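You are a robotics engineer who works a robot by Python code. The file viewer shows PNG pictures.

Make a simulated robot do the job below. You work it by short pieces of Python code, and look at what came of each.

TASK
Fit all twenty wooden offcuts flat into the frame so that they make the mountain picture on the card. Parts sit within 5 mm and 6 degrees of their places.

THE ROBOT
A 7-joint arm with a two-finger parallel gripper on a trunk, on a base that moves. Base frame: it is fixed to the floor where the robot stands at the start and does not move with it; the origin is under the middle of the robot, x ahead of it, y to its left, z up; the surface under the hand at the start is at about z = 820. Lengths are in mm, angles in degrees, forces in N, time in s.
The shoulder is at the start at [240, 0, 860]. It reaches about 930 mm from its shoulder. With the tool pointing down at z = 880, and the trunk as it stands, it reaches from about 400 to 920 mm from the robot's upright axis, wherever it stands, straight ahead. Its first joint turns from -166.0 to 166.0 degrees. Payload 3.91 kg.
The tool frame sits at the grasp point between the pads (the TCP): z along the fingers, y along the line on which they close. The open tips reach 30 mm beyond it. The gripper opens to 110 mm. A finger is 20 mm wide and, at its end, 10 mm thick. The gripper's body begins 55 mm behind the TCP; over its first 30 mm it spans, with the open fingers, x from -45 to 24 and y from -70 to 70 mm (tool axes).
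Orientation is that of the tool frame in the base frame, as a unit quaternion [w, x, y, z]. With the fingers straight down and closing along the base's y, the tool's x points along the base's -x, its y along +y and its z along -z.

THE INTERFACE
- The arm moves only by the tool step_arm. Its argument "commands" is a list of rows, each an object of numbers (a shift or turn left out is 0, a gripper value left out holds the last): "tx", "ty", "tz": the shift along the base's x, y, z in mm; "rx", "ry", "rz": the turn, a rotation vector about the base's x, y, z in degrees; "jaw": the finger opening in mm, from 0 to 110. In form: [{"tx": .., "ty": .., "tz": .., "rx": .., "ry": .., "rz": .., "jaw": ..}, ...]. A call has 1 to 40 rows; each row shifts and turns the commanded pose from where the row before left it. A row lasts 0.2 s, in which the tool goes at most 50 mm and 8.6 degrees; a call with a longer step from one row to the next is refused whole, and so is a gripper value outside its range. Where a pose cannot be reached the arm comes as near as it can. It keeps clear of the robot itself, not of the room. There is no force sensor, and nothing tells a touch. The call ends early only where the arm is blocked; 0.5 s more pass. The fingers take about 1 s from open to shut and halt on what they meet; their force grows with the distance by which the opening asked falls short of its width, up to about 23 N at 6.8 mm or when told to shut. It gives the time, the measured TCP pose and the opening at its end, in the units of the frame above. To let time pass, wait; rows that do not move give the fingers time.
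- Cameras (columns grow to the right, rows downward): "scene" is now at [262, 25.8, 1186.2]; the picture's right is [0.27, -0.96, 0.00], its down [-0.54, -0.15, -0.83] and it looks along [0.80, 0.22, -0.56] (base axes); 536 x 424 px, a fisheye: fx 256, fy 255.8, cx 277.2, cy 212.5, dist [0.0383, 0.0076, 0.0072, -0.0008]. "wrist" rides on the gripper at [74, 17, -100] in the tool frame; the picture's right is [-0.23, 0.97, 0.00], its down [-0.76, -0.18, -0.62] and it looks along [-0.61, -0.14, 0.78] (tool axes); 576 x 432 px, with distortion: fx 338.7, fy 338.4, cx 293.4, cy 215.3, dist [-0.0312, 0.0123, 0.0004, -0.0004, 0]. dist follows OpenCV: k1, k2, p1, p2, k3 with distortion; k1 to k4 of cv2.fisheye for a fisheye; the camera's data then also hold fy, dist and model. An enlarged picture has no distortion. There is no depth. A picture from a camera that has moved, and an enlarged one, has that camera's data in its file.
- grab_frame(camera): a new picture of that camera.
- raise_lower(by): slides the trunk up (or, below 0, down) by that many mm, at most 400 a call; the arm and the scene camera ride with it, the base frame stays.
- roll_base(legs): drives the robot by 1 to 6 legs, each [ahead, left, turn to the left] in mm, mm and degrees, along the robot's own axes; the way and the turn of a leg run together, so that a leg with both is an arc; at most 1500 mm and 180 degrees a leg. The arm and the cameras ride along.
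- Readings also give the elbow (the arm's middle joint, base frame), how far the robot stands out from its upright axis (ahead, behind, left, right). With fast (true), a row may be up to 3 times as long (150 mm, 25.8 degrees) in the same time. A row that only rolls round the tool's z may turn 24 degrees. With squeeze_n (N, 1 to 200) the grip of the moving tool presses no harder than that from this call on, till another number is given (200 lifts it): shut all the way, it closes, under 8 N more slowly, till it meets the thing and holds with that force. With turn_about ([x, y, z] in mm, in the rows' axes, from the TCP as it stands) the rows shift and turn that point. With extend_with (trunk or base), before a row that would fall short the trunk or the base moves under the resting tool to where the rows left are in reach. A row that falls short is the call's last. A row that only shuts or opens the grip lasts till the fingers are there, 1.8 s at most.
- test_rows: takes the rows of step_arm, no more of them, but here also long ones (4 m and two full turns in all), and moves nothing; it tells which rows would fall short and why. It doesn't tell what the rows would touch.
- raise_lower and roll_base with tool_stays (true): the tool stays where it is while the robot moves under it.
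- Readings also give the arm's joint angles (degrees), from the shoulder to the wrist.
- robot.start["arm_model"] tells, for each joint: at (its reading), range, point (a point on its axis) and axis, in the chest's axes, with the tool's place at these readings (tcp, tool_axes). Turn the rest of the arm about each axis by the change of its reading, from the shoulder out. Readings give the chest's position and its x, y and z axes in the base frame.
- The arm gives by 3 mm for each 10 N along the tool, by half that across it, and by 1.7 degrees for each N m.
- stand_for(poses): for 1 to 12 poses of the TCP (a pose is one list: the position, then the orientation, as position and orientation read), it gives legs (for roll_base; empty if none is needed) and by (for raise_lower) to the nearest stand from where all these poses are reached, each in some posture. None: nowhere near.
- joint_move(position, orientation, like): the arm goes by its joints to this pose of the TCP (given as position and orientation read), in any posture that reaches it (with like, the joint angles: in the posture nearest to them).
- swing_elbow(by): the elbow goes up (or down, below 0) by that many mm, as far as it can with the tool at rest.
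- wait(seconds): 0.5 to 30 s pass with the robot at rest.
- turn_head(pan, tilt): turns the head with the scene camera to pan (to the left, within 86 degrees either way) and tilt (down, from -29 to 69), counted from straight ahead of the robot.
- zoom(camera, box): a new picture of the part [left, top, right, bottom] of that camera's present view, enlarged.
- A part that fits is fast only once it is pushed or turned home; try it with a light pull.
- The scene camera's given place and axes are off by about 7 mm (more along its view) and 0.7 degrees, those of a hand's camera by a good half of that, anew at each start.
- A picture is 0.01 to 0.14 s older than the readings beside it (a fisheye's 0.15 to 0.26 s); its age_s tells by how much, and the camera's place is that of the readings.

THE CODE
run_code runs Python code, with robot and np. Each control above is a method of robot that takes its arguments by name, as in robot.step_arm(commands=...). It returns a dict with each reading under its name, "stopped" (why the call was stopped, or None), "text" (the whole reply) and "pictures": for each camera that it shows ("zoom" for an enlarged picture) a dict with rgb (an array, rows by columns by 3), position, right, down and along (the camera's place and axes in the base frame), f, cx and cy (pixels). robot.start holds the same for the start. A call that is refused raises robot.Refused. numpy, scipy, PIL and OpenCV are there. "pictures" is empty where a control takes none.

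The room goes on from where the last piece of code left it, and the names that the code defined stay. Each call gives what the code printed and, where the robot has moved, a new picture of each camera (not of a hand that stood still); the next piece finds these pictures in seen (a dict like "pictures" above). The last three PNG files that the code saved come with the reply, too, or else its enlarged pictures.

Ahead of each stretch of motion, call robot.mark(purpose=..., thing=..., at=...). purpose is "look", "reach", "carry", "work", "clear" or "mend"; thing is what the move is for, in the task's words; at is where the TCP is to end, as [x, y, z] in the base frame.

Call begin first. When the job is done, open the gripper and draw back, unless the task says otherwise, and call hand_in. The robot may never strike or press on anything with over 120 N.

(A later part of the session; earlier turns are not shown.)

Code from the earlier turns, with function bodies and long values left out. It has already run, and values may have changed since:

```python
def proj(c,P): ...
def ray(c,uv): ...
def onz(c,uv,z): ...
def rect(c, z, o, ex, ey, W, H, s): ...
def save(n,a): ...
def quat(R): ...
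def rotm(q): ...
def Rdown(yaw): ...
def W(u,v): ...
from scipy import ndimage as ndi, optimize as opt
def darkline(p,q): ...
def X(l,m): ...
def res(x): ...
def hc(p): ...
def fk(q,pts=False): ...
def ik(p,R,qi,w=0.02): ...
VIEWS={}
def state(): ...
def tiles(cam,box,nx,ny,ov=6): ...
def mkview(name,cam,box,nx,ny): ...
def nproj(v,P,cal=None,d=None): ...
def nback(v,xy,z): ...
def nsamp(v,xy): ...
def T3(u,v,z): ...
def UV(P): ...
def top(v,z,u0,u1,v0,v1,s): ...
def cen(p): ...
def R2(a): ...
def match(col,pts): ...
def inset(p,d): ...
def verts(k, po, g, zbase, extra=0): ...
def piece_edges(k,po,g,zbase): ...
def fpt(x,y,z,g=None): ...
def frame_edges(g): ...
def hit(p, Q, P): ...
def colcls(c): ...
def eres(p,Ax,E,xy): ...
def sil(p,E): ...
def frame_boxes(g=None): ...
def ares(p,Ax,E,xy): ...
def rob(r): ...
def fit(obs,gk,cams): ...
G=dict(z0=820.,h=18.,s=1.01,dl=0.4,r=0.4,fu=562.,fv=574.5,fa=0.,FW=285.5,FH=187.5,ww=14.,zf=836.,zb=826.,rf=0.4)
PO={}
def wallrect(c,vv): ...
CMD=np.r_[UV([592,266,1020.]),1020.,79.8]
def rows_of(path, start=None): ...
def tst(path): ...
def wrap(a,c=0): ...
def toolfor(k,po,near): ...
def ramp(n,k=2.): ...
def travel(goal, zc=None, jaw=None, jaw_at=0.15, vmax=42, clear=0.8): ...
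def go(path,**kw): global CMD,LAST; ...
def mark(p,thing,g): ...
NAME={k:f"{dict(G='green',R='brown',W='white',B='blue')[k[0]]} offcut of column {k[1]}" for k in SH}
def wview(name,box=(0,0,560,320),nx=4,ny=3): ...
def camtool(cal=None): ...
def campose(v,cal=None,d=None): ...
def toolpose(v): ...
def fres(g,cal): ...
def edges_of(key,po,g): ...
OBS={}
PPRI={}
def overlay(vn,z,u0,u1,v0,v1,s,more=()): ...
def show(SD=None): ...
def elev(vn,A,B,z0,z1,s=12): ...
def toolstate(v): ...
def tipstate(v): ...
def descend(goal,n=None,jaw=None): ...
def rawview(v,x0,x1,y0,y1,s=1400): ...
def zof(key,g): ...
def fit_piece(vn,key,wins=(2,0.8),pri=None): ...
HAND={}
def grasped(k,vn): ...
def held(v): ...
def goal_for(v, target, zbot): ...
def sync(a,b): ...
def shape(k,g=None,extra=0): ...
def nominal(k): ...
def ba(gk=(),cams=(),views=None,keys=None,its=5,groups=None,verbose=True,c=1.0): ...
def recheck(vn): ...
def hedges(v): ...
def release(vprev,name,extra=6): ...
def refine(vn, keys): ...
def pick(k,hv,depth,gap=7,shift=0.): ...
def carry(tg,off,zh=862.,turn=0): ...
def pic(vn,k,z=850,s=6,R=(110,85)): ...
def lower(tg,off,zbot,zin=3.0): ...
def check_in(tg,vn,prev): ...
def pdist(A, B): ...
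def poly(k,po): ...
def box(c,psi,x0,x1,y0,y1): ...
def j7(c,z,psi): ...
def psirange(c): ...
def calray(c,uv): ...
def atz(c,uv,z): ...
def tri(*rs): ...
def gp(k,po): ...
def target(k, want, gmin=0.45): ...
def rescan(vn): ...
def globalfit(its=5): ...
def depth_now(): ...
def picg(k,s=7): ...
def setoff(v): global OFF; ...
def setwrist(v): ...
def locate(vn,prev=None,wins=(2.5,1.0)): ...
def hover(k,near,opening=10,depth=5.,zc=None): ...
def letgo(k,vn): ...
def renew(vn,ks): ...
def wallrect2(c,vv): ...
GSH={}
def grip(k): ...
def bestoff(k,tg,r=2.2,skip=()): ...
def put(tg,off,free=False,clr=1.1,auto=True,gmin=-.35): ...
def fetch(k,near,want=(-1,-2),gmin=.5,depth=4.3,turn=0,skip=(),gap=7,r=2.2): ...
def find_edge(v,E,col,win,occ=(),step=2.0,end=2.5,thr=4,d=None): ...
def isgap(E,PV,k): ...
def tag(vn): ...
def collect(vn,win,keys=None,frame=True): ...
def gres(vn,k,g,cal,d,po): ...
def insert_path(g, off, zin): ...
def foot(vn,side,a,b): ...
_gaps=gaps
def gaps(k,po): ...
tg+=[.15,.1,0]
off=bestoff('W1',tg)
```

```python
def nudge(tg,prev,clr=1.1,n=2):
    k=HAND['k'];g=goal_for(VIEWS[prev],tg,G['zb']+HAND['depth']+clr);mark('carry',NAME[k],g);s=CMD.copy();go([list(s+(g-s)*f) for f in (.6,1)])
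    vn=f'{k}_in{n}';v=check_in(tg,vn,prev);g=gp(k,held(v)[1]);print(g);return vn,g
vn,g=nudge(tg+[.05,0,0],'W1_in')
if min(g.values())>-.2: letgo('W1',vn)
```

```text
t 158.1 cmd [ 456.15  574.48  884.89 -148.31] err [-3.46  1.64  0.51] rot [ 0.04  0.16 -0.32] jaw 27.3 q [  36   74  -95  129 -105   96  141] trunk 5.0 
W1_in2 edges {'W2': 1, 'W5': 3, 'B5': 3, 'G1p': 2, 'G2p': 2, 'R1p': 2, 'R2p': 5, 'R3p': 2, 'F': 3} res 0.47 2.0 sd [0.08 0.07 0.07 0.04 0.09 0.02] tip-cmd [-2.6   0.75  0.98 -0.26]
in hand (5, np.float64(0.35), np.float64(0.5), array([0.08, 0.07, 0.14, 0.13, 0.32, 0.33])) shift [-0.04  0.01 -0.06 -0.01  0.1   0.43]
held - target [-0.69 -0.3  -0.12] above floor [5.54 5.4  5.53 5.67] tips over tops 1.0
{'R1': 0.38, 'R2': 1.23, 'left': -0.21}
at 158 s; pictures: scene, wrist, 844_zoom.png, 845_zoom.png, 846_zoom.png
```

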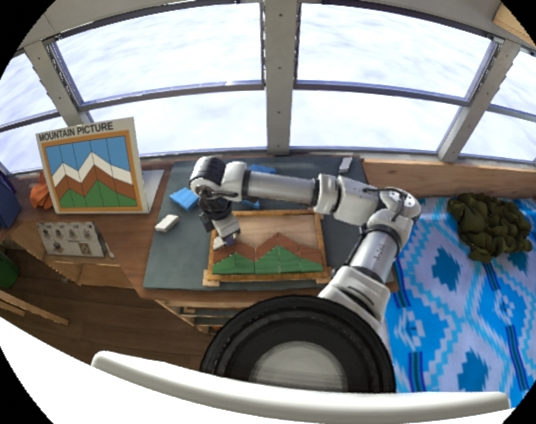

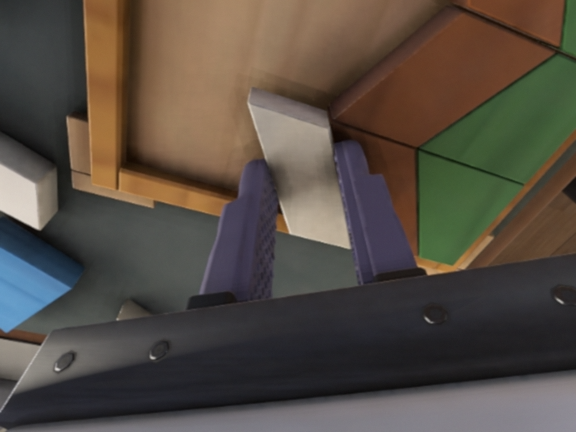

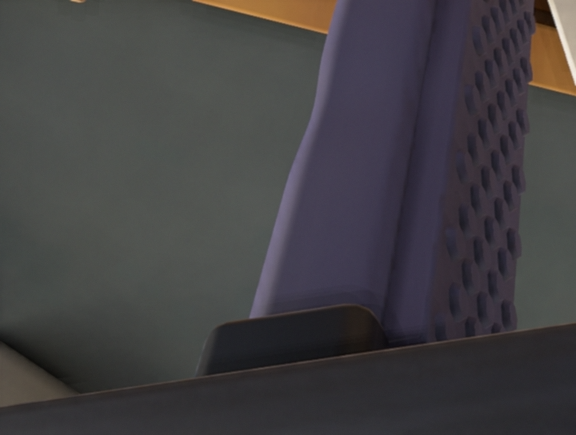

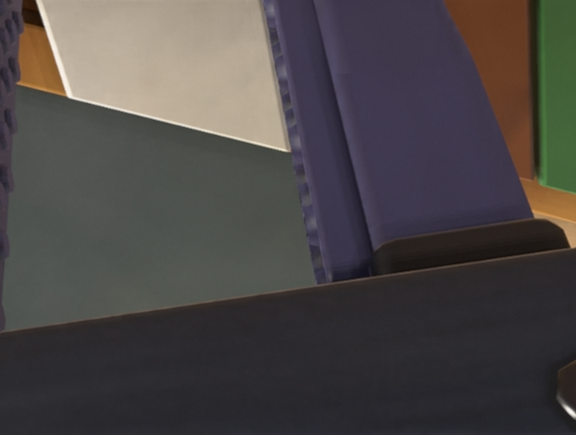

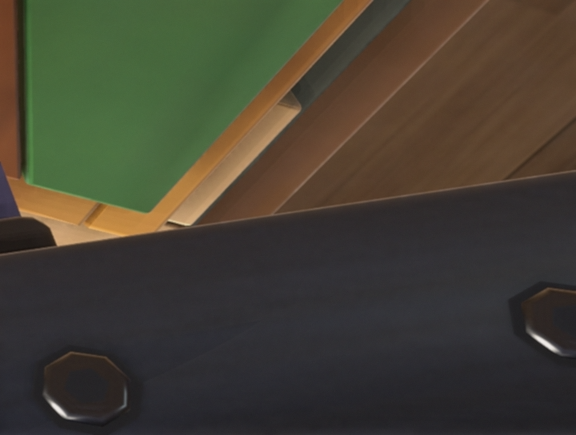

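```python
letgo('W1',vn);setoff(VIEWS[vn])
```

```text
t 159.1 cmd [ 456.15  574.48  884.89 -148.31] err [-2.95  0.56  1.61] rot [-0.06  0.1  -0.32] jaw 34.3 q [  36   74  -95  129 -105   96  141] trunk 5.0 
placed W1 (6, np.float64(0.16), np.float64(1.2), array([0.06, 0.05, 0.08])) moved [0.45 0.72 0.92] from nominal [-0.3 -0.9  0.8]
   W2 [5] [1.7]
   W5 [4, 5] [-4.8 -3.6]
   B5 [3, 7, 8] [-0.8 -2.9 -2.1]
   G1p [0, 9] [-0.1 -0.8]
   G2p [9] [0.6]
   R1p [0, 7] [0.4 6.4]
   R2p [0, 3, 7, 9, 11] [-0.5  1.6  1.4  0.2  2.5]
   R3p [10] [0.5]
   W1p [1, 2, 4, 6, 8, 9] [-0.3 -0.   0.1 -0.6  0.4  0.8]
   F [4, 6, 7] [-0.7 -0.   3.1]
{'R1': 0.7, 'R2': 2.0, 'left': 0.32}
at 159 s; pictures: scene, wrist, b.png
```

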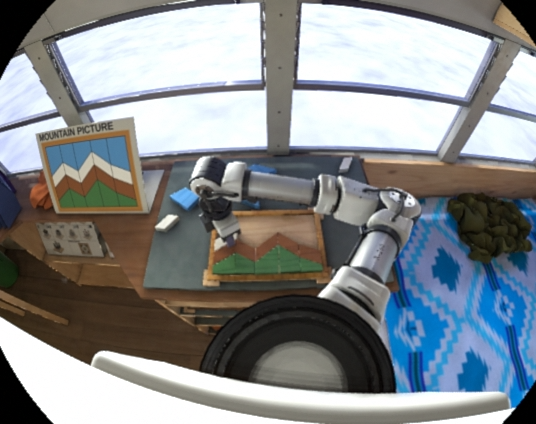

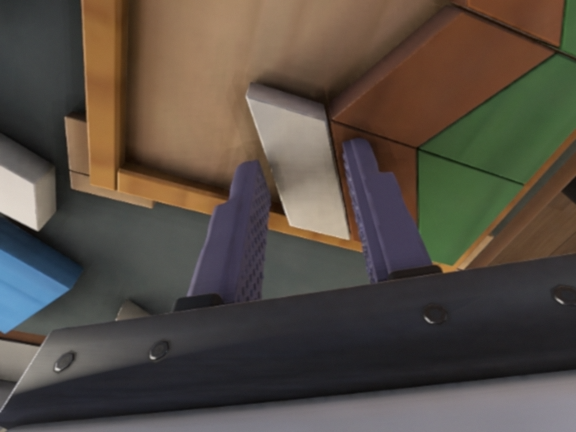

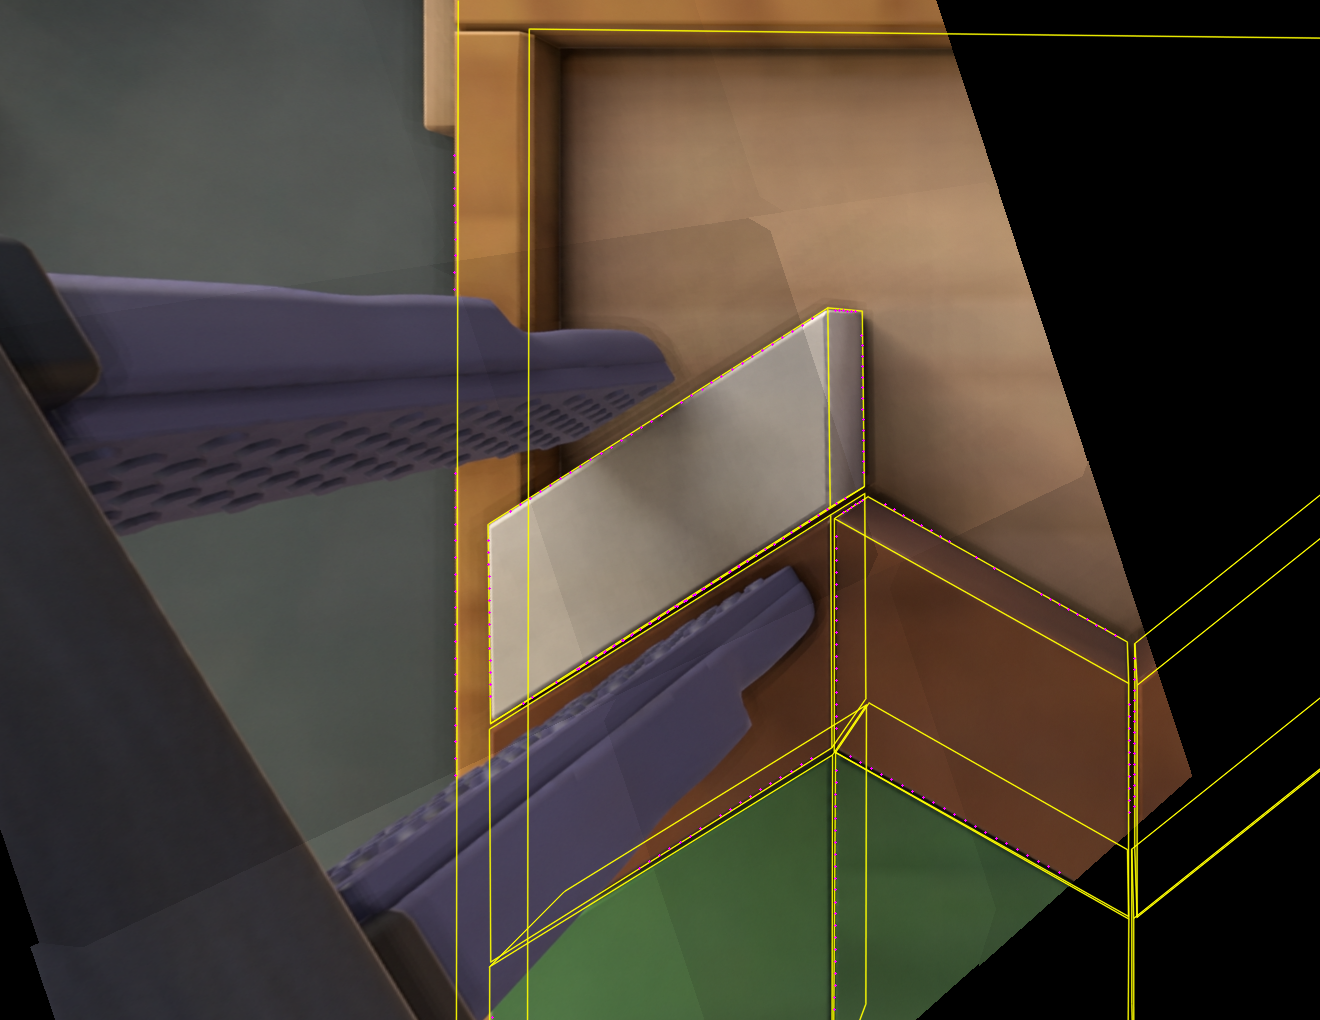

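```python
def letgo(k,vn):
    v=release(vn,k+'_rel');n=k+'_rel';v['pri']=(v['d'].copy(),np.array([.3,.3,.3,.08,.08,.08]))
    for win in (1.5,1):
        collect(n,win);PPRI[k+'p']=(nominal(k)+[-.4,-1,0],np.array([1.5,1.5,.6]));ba(views=[n],keys=[k+'p'],groups=[q for q in OBS if q[0]==n],verbose=False)
    rescan(n);print('lies',(PO[k+'p']-nominal(k)).round(2),gp(k,PO[k+'p']));pic(n,k,855);setoff(v)
refine('W1_rel',['W1p']);print(PO['W1p']-nominal('W1'))
tg,off=fetch('W2',51,want=(-.6,-2),gmin=.4)
```

```text
[-0.21518677 -1.16153565  0.89242173]
t 165.4 cmd [267.79 636.86 903.24  51.06] err [-2.84  1.43 -0.14] rot [-0.17 -0.15 -0.19] jaw 39.3 q [  2  87 -95 100 -94  86 -53] trunk 5.0 
W2_hov edges {'W2': 6, 'W5': 2, 'B5': 5, 'R1p': 1, 'R2p': 1, 'W1p': 5, 'F': 1} res 0.39 1.1 sd [0.11 0.08 0.17 0.05 0.08 0.03] tip-cmd [-2.95  0.25  0.72 -0.06]
t 167.7 cmd [268.34 637.28 874.24  51.05] err [-1.81  1.46  0.36] rot [-0.17 -0.15 -0.19] jaw 28.2 q [  2  83 -97  99 -97  85 -54] trunk 5.0 
grip W2 width 29.0 edges {'B5': 4, 'W1p': 1, 'W2g': 6, 'F': 1} res 0.55 2.9 moved [ 0.17 -0.4   0.06] depth 4.03 tip-cmd [-2.33  0.46  0.97 -0.04]
target W2 [-0.59 -1.99  0.  ] {'R1': 0.76, 'R2': 0.4, 'R3': 1.36, 'W1': 0.75}
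way in [1.3 1.8] {'R1': 2.42, 'R2': 2.59, 'R3': 1.98, 'W1': 2.01}
t 171.2 cmd [507.32 576.79 904.34 -29.32] err [-1.57  0.42  0.66] rot [ 0.11  0.   -0.12] jaw 28.2 q [ 44  84 -97 132 -99  89  18] trunk 5.0 
W2_over edges {'B1': 2, 'G1p': 3, 'G2p': 1, 'G3p': 1, 'R1p': 3, 'R2p': 1, 'R3p': 1, 'R4p': 2, 'W1p': 6, 'F': 3} res 0.34 1.4 sd [0.09 0.09 0.08 0.07 0.07 0.03] tip-cmd [-1.84 -0.02 -0.34 -0.06]
in hand (6, np.float64(0.33), np.float64(1.7), array([0.1 , 0.07, 0.09, 0.13, 0.4 , 0.3 ])) shift [ 0.01 -0.07  0.03 -0.    0.12 -0.31]
held - target [ 1.83  1.36 -0.01] z [860.67 860.6  860.71 860.78]
   B1 [2, 10] [-0.3 -0.1]
   G1p [0, 3, 9] [ 0.  -1.4  0.4]
   G2p [0] [-0.1]
   G3p [3] [0.6]
   R1p [0, 3, 9] [ 0.8 -0.5 -0.5]
   R2p [0] [-0.1]
   R3p [0] [0.3]
   R4p [6, 11] [-0.1  1.8]
   W1p [0, 3, 7, 8, 9, 11] [-0.3  0.4 -0.2 -0.3 -0.2  0.5]
   F [4, 6, 7] [-0.  -2.9  0.1]
at 171 s; pictures: scene, wrist, a.png, b.png
```

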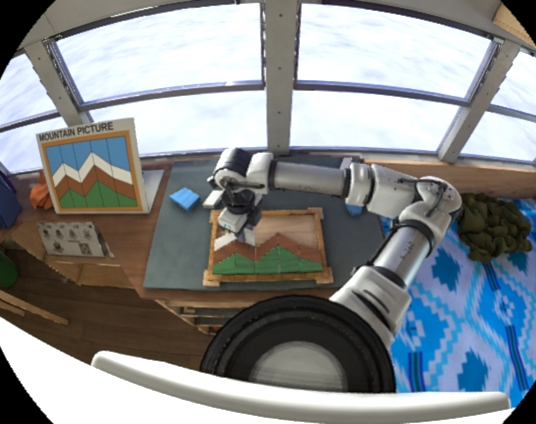

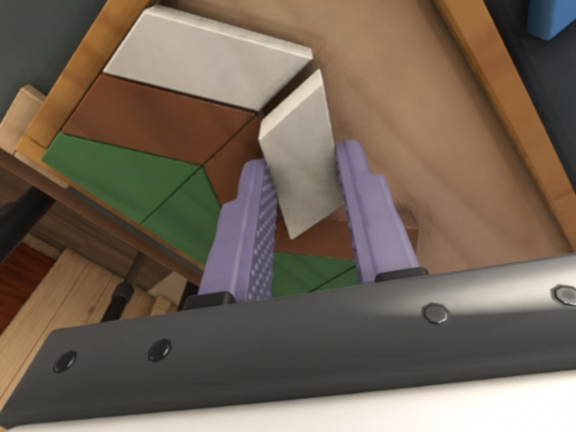

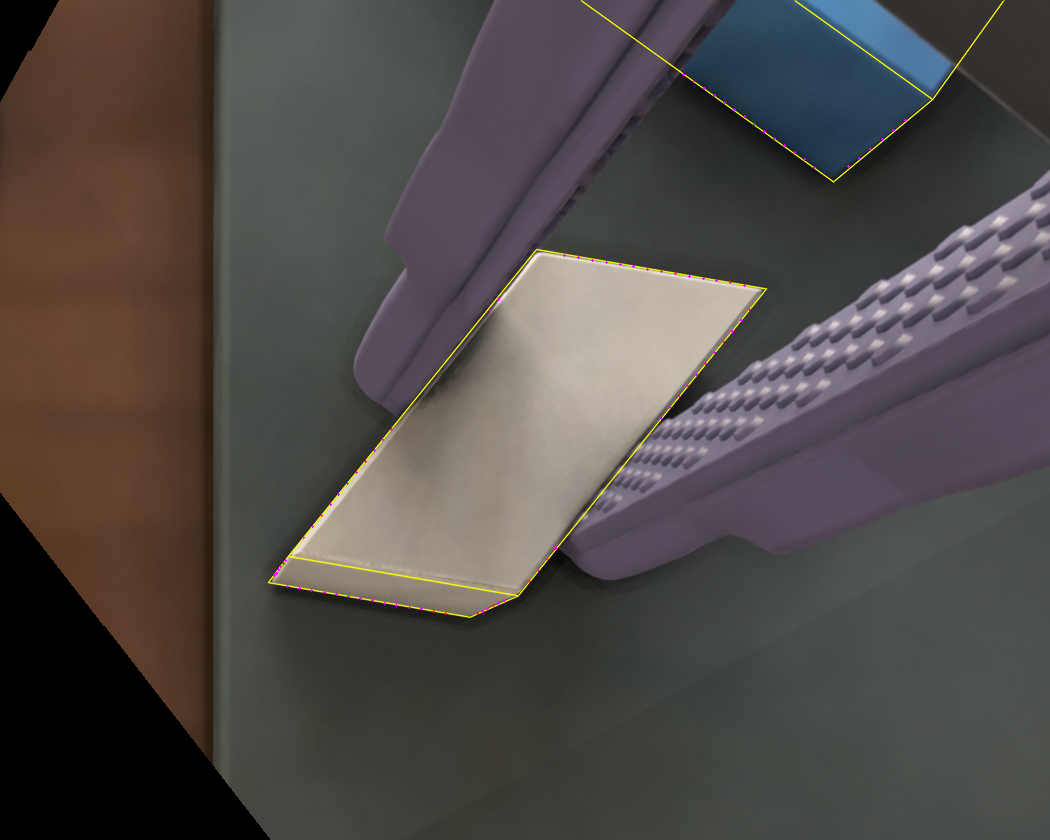

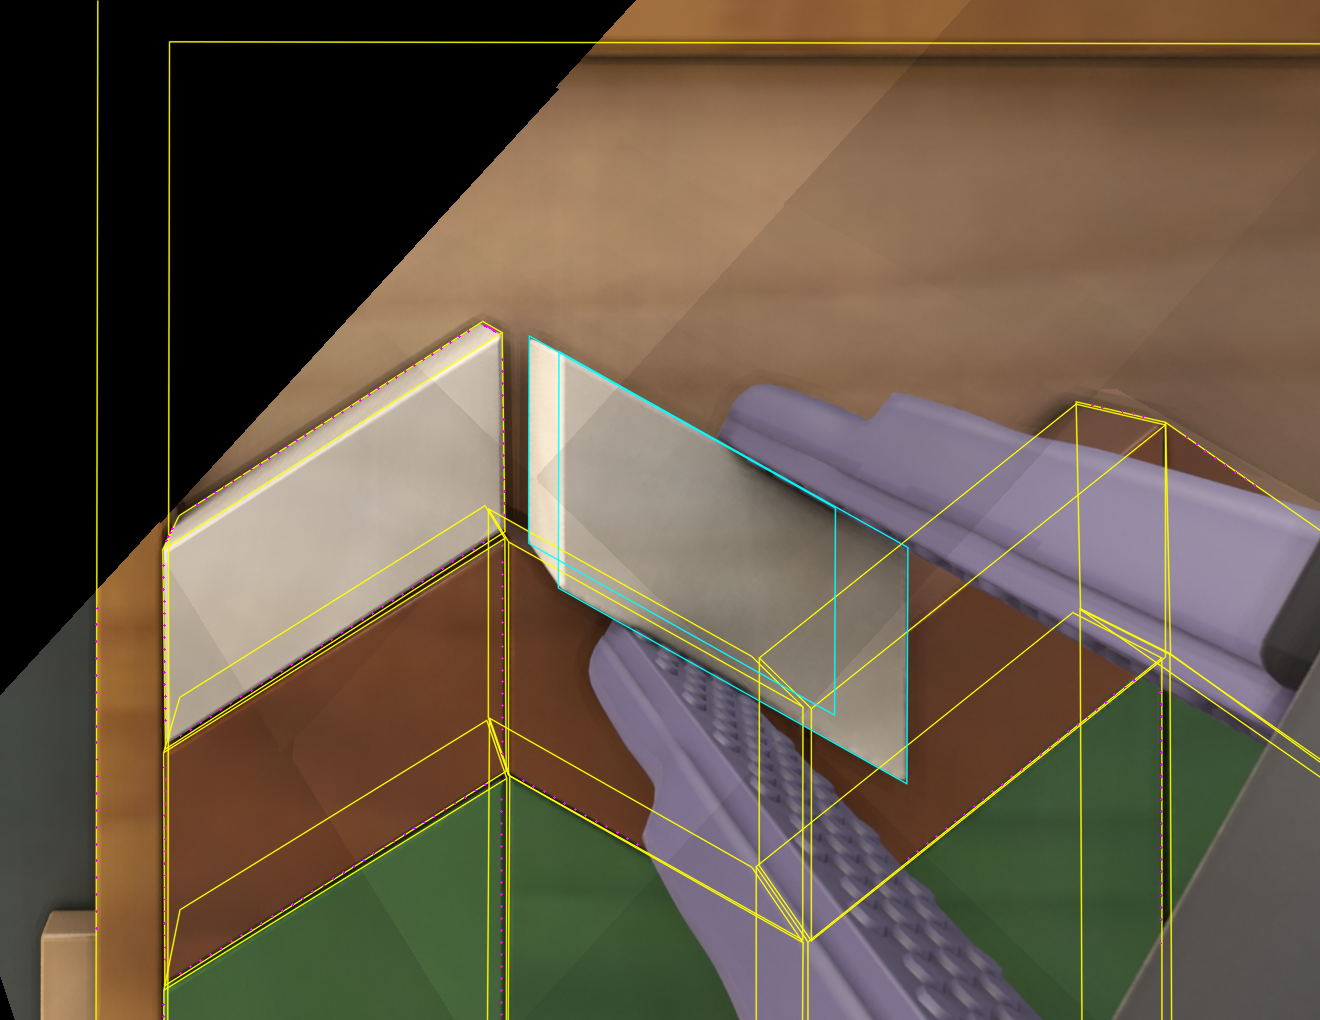

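```python
ok=put(tg,off,gmin=-.5)
```

```text
t 173.0 cmd [505.49 575.44 886.31 -29.3 ] err [-0.95 -0.32  0.59] rot [-0.12  0.11 -0.44] jaw 28.2 q [  44   83  -99  131 -101   87   18] trunk 5.0 
W2_in edges {'B1': 1, 'G1p': 3, 'G2p': 1, 'R1p': 3, 'R2p': 2, 'R3p': 4, 'R4p': 2, 'W1p': 6, 'F': 3} res 0.42 3.8 sd [0.08 0.08 0.07 0.07 0.06 0.04] tip-cmd [-1.46 -0.2   0.23 -0.53]
in hand (6, np.float64(0.33), np.float64(2.9), array([0.13, 0.1 , 0.1 , 0.13, 0.41, 0.33])) shift [ 0.25  0.21 -0.09 -0.08 -0.14  0.11]
held - target [ 0.38 -0.18 -0.47] above floor [5.7  5.65 5.72 5.77] tips over tops 1.68
{'R1': 1.12, 'R2': 0.13, 'R3': 1.18, 'W1': 1.12}
t 173.8 cmd [505.49 575.44 886.31 -29.3 ] err [-0.9  -0.4   0.59] rot [-0.12  0.11 -0.44] jaw 34.9 q [  44   83  -99  131 -101   87   18] trunk 5.0 
placed W2 (3, np.float64(0.06), np.float64(0.4), array([0.1 , 0.09, 0.15])) moved [-0.1   0.16  0.97] from nominal [-0.31 -2.01  0.5 ]
   G1p [0, 3] [-0.1 -1.7]
   G2p [0] [-0.]
   R1p [0, 3, 9] [ 0.7 -0.4 -0.4]
   R2p [0, 3] [0.2 0.4]
   R3p [0, 7, 8] [ 0.5 -0.1  4.3]
   R4p [11] [0.8]
   W1p [0, 3, 7, 8, 9, 11] [-0.2 -0.9 -0.7 -0.  -0.6  0.3]
   W2p [0, 3, 6] [0.1 0.  0. ]
   F [4, 6, 7] [-0.1 -2.7  0.3]
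lies [-0.26 -2.12  0.39] {'R1': 1.11, 'R2': 0.37, 'R3': 1.06, 'W1': 1.09}
at 174 s; pictures: scene, wrist, b.png
```

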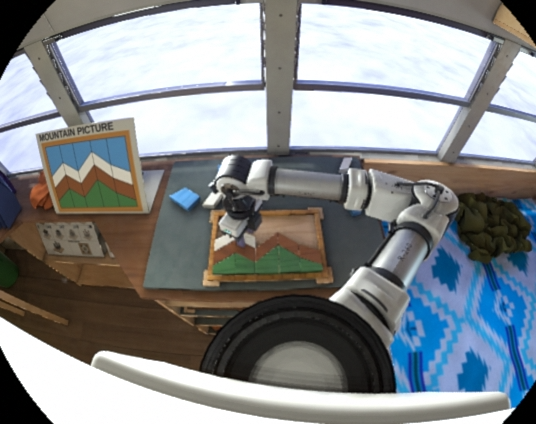

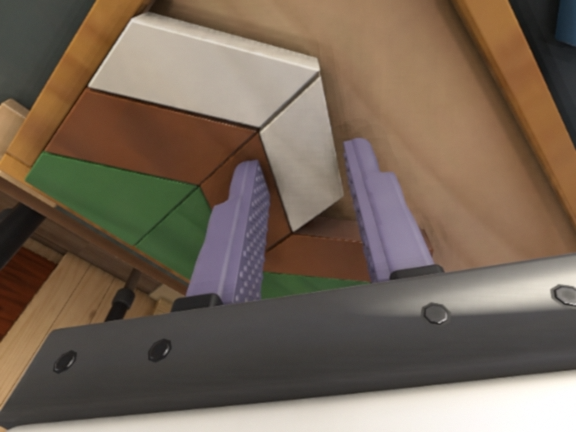

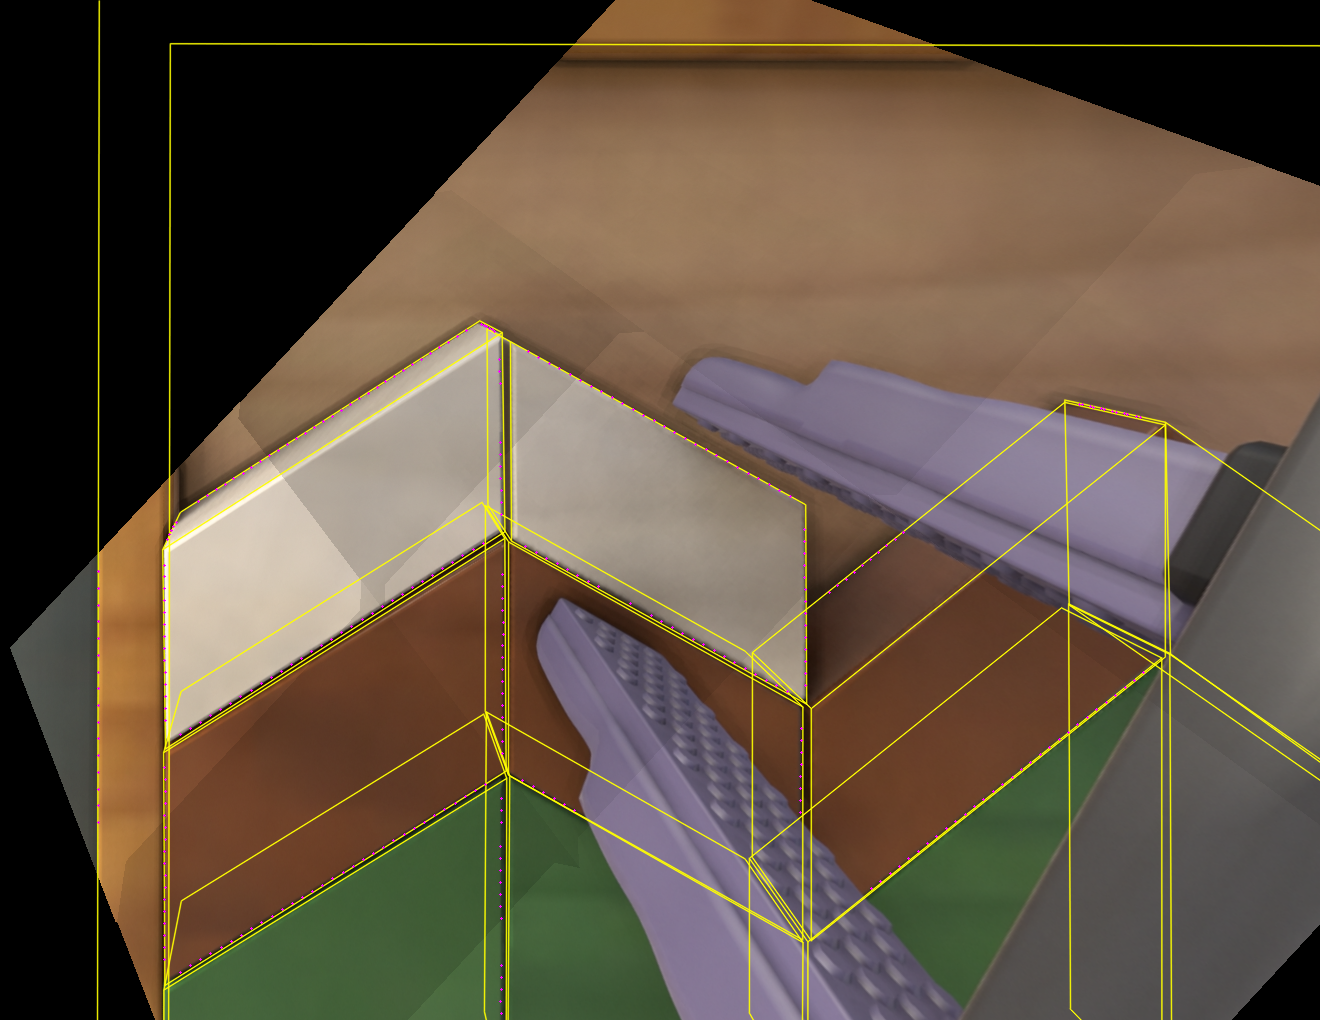

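```python
tg,off=fetch('W3',-66,want=(-.6,-2),gmin=.45)
```

```text
t 176.9 cmd [778.95 767.56 903.24 -66.22] err [-2.37 -0.63  2.06] rot [-0.18  0.18 -0.43] jaw 34.9 q [ 53  86 -93  86 -94  86   0] trunk 5.0 
W3_hov edges {'W3': 4, 'W4': 2, 'B4': 3, 'R3p': 1, 'R4p': 3, 'F': 2} res 0.32 0.9 sd [0.07 0.11 0.17 0.1  0.04 0.03] tip-cmd [-2.78 -1.56  0.95 -0.2 ]
t 178.7 cmd [780.37 768.8  874.   -65.99] err [-1.65 -0.97 -0.3 ] rot [-0.22  0.07 -0.17] jaw 24.9 q [ 53  84 -96  85 -96  84  -1] trunk 5.0 
grip W3 width 25.8 edges {'W4': 3, 'B4': 3, 'W3g': 3, 'F': 2} res 0.42 0.7 moved [1.06 0.1  0.16] depth 4.71 tip-cmd [-1.93 -0.81  0.53  0.08]
target W3 [-0.64 -1.96  0.  ] {'R2': 1.16, 'R3': 0.78, 'R4': 0.45, 'W2': 0.52}
way in [0.9 2. ] {'R2': 3.32, 'R3': 1.76, 'R4': 1.43, 'W2': 1.46}
t 182.8 cmd [560.34 588.18 904.1   38.66] err [-2.85 -1.78  1.  ] rot [ 0.13 -0.19 -0.4 ] jaw 24.9 q [ 51  88 -98 131 -97  85 -58] trunk 5.0 
W3_over edges {'B1': 3, 'G5p': 2, 'G3p': 2, 'R2p': 2, 'R3p': 2, 'G4p2': 3, 'R4p': 2, 'R5p': 2, 'W2p': 2, 'F': 3} res 0.48 1.4 sd [0.08 0.09 0.09 0.05 0.06 0.03] tip-cmd [-2.38 -0.73  0.23 -0.4 ]
in hand (5, np.float64(0.19), np.float64(0.7), array([0.06, 0.07, 0.12, 0.13, 0.31, 0.29])) shift [-0.08  0.29  0.09  0.06 -0.19 -0.26]
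held - target [ 0.42  2.02 -0.49] z [861.48 861.82 861.93 861.59]
   B1 [0, 2, 10] [-0.2 -0.3 -0.8]
   G5p [0, 3] [ 0.1 -1.1]
   G3p [0, 3] [1.1 0.8]
   R2p [3, 6] [0.2 3.2]
   R3p [0, 3] [-0.3  0.4]
   G4p2 [0, 3, 6] [-0.3  0.6  0.1]
   R4p [3, 6] [ 0.2 -2.4]
   R5p [3, 6] [0.8 0.3]
   W2p [3, 6] [-0.2  0.2]
   F [4, 5, 6] [-0.3 -0.2 -1. ]
at 183 s; pictures: scene, wrist, a.png, b.png
```

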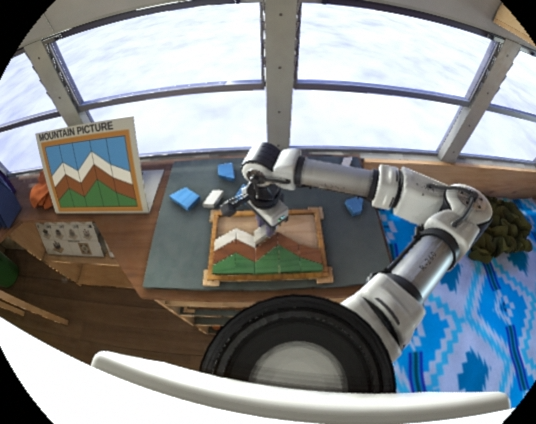

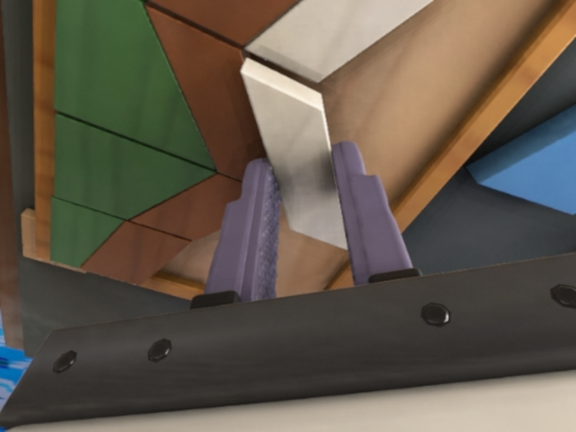

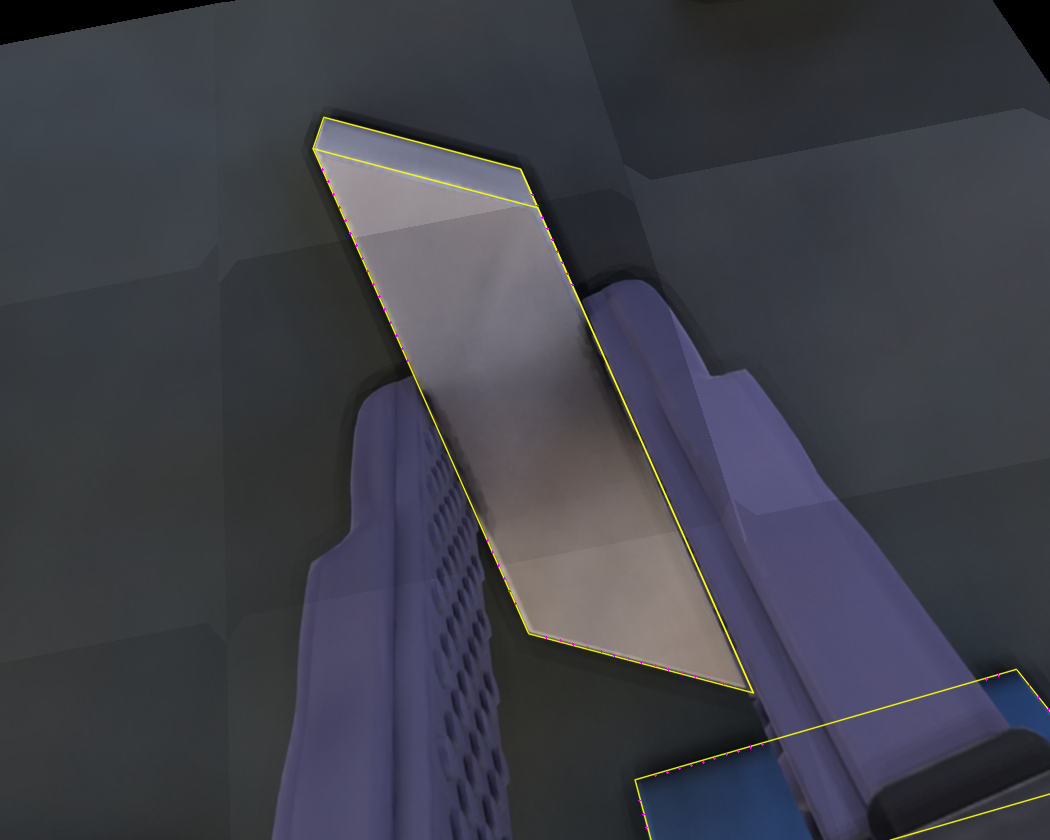

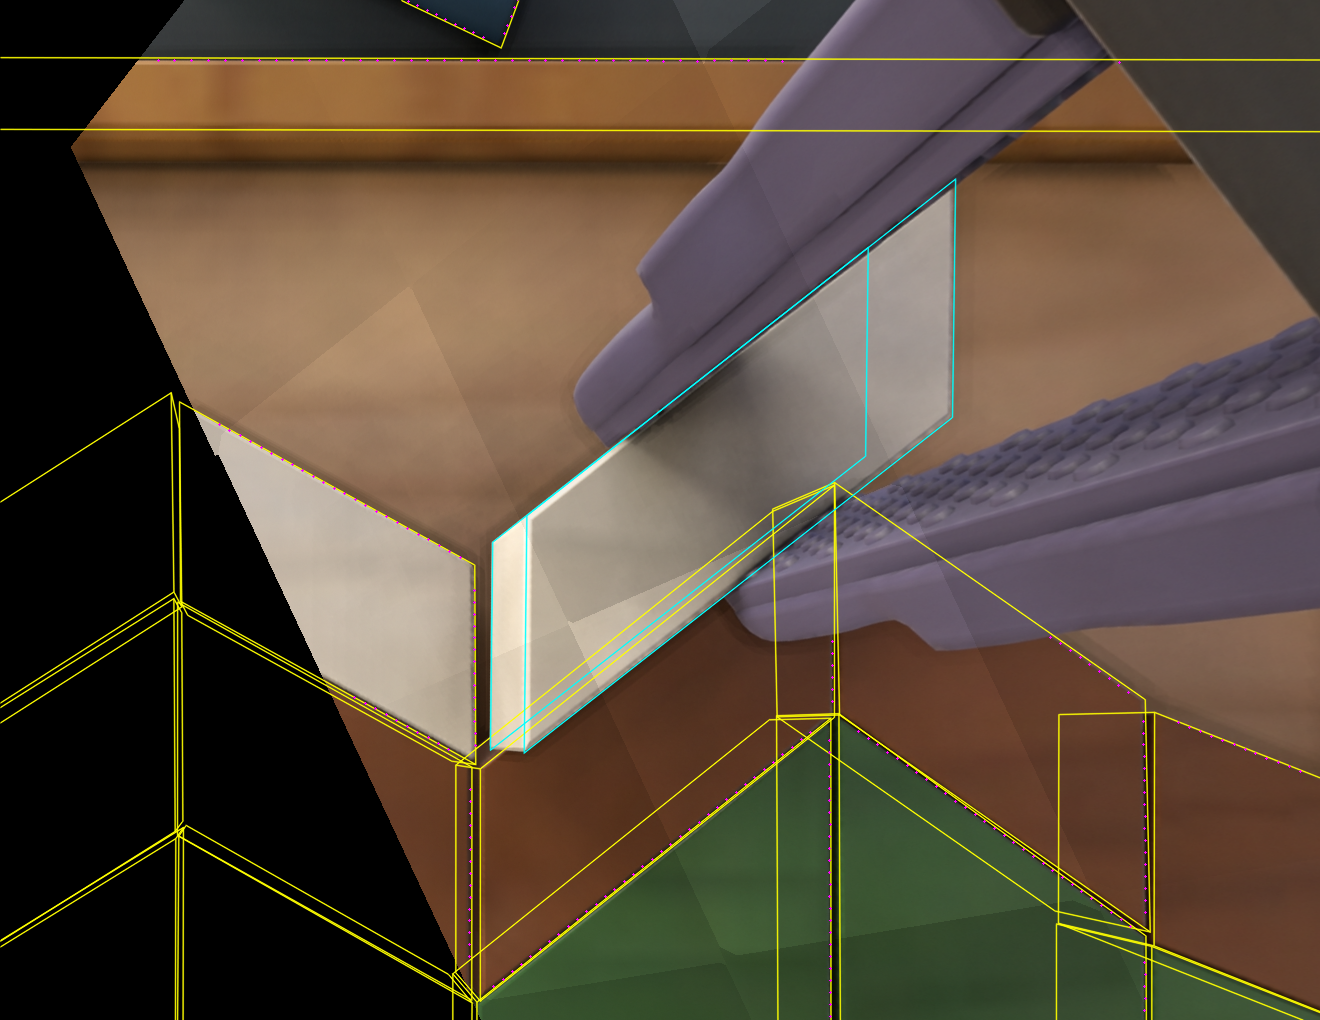

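```python
ok=put(tg,off+[.3,.3],gmin=-.5)
GSH['W4']=11.;c,psi,w=toolfor('W4',PO['W4'],63);c2,psi2,_=toolfor('W4',nominal('W4'),144);print(c,psi,c2,psi2,'corner',[(c+R2(psi)@[45,y]).round() for y in (60,70)])
if ok:
    p1=travel(np.r_[c,903.,psi],zc=903.);print(len(p1),tst(p1))
    print(tst([(*c,903,psi),(*c,874,psi),(*c,909,psi),(*((c+c2)/2),909,(psi+psi2)/2),(*c2,904,psi2),(*c2,885,psi2)]))
```

```text
t 184.5 cmd [559.92 586.15 885.74  39.15] err [-1.25  1.4   0.36] rot [ 0.22 -0.12 -0.43] jaw 24.9 q [  51   87 -101  131 -100   84  -59] trunk 5.0 
W3_in edges {'B1': 3, 'G5p': 2, 'G3p': 2, 'R2p': 2, 'R3p': 2, 'G4p2': 3, 'R4p': 2, 'R5p': 2, 'W2p': 2, 'F': 3} res 0.5 1.3 sd [0.06 0.08 0.07 0.04 0.05 0.03] tip-cmd [-1.18  0.14  0.13 -0.45]
in hand (4, np.float64(0.69), np.float64(3.7), array([0.13, 0.24, 0.1 , 0.14, 0.41, 0.36])) shift [-0.27  0.12 -0.53 -0.01  0.44  0.21]
held - target [ 1.2   0.87 -0.04] above floor [5.46 5.84 5.97 5.59] tips over tops 1.0
{'R2': 2.48, 'R3': 0.69, 'R4': 0.36, 'W2': 1.7}
NOT RELEASED
[828.55613026 849.11732063] 63.32952037350654 [623.7936059  586.22046858] 143.73870650464335 corner [array([795., 916.]), array([786., 921.])]
at 185 s; pictures: scene, wrist, b.png
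```

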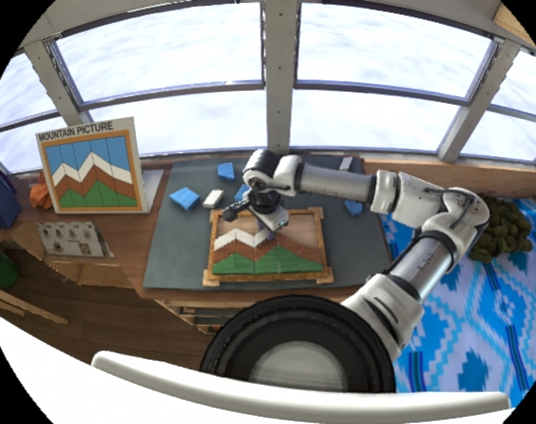

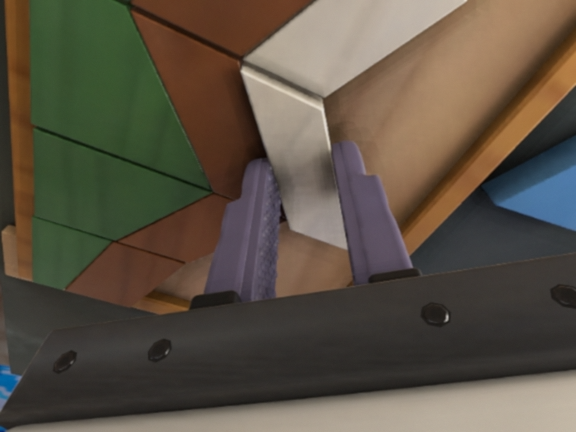

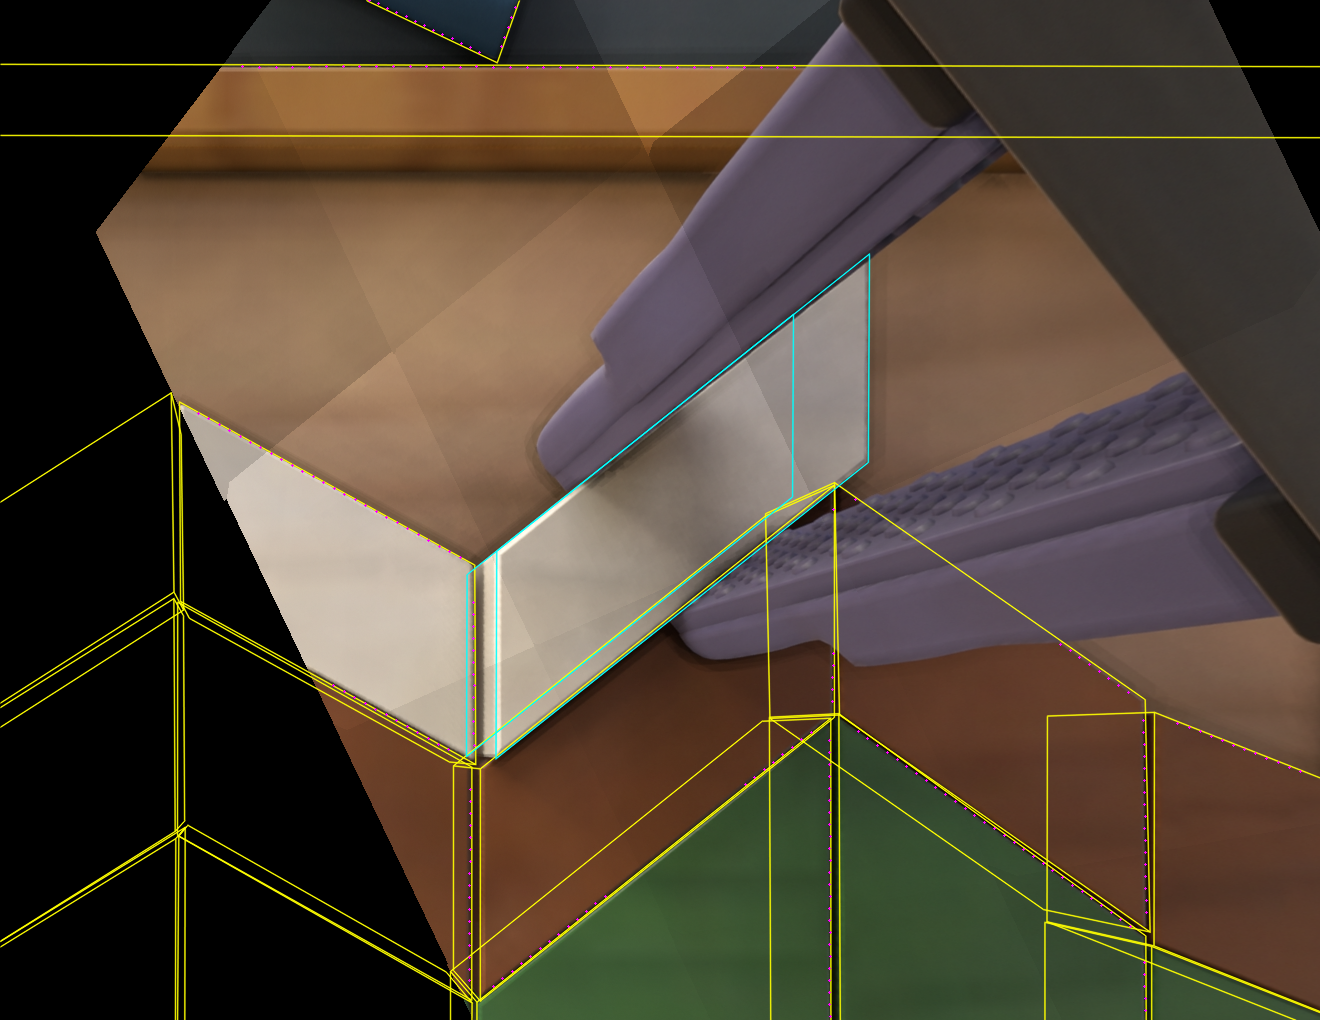

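```python
letgo('W3','W3_in')
p1=travel(np.r_[c,903.,psi],zc=903.);print(len(p1),tst(p1))
print(tst([(*c,903,psi),(*c,874,psi),(*c,909,psi),(*((c+c2)/2),909,(psi+psi2)/2),(*c2,904,psi2),(*c2,885,psi2)]))
```

```text
t 185.3 cmd [559.92 586.15 885.74  39.15] err [-1.34  1.35  0.46] rot [ 0.22 -0.12 -0.43] jaw 31.8 q [  51   87 -101  131 -100   84  -59] trunk 5.0 
placed W3 (4, np.float64(0.12), np.float64(0.7), array([0.1 , 0.11, 0.1 ])) moved [-0.21 -0.05  0.26] from nominal [ 0.35 -1.14  0.21]
   B1 [0, 2, 10] [-0.2 -0.3 -0.8]
   G5p [3] [0.1]
   G3p [3] [0.7]
   R2p [3, 6] [-0.1  3.7]
   R3p [0, 3] [-0.7  0.4]
   G4p2 [3, 6] [0.7 0. ]
   R4p [3, 6] [ 0.2 -2.2]
   R5p [3, 6] [-0.3 -0.1]
   W2p [3, 6] [ 0.3 -0. ]
   W3p [0, 3, 7, 8] [ 0.3 -0.   0.1  0. ]
   F [5, 6] [ 0.1 -0.6]
lies [ 0.21 -1.21  0.21] {'R2': 2.18, 'R3': 0.77, 'R4': 0.6, 'W2': 1.52}
14 every row is in reach
every row is in reach
at 185 s; pictures: scene, wrist, b.png
```

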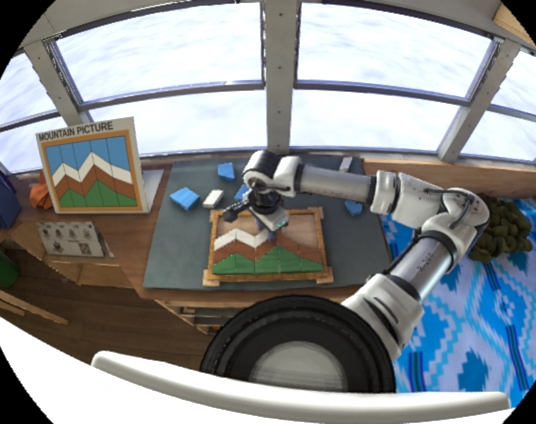

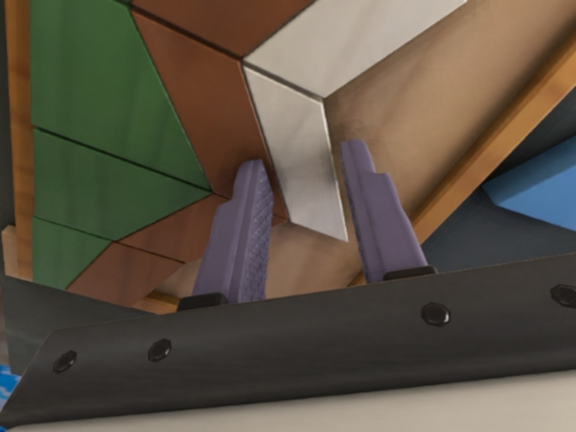

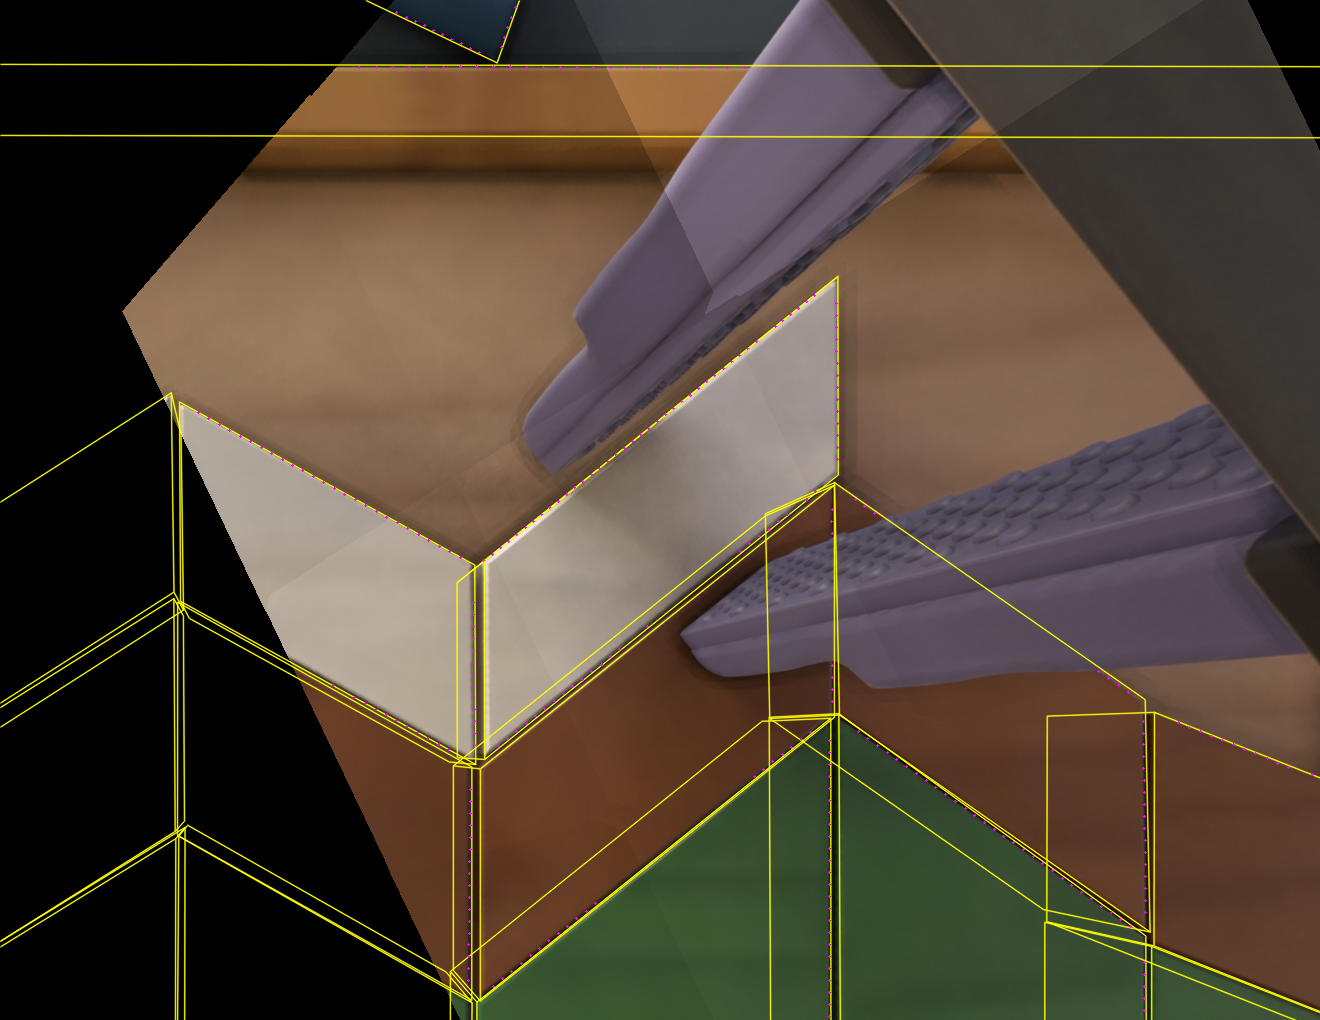

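```python
tg,off=fetch('W4',63,want=(-.6,-1.5),gmin=.3)
```

```text
t 188.6 cmd [830.02 849.13 903.24  63.33] err [-1.32 -1.29  1.36] rot [-0.24 -0.09 -0.45] jaw 37.2 q [  40   88  -95   56  -88   85 -146] trunk 5.0 
W4_hov edges {'W4': 6} res 0.11 0.4 sd [0.21 0.17 0.27 0.14 0.14 0.09] tip-cmd [-2.29 -0.39  1.02 -0.4 ]
t 190.9 cmd [830.85 849.51 873.91  63.74] err [-2.    0.49  0.59] rot [-0.16 -0.01 -0.38] jaw 26.0 q [  39   86  -97   55  -90   82 -148] trunk 11.0 
grip W4 width 26.8 edges {'W4g': 5} res 0.59 3.4 moved [ 0.02 -0.02  0.11] depth 4.93 tip-cmd [-2.32 -0.39  0.4  -0.31]
target W4 [-0.31 -1.11  0.01] {'R3': 2.11, 'R4': 0.3, 'R5': 1.63, 'W3': 0.61}
way in [1.8 1.3] {'R3': 4.2, 'R4': 2.38, 'R5': 3.47, 'W3': 2.41}
Traceback (most recent call last):
  File "code70", line 1, in <module>
    tg,off=fetch('W4',63,want=(-.6,-1.5),gmin=.3)
           ~~~~~^^^^^^^^^^^^^^^^^^^^^^^^^^^^^^^^^
  File "code51", line 4, in fetch
    tg=target(k,want,gmin);off=bestoff(k,tg,r,skip);v=carry(tg,off,turn=turn);rescan(k+'_over');pic(k+'_over',k,855);return tg,off
                                                      ~~~~~^^^^^^^^^^^^^^^^^^
  File "code31", line 4, in carry
    mark('carry',NAME[k],g-[off[0],off[1],zh-G['zb'],0]);go(travel(g,zc=g[2]+6))
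                                                         ~~^^^^^^^^^^^^^^^^^^^^^
  File "code19", line 41, in go
    if t!='every row is in reach': raise RuntimeError(t)
                                   ^^^^^^^^^^^^^^^^^^^^^
RuntimeError: would fall short: row 14, 15 (row 14: joint 7 at its end (1 is at the shoulder); short by 8.0 mm and 2.0 degrees; another posture of the arm reaches the last pose; with extend_with the robot looks for a place from which the rows are in reach)
at 191 s; pictures: scene, wrist, a.png
```

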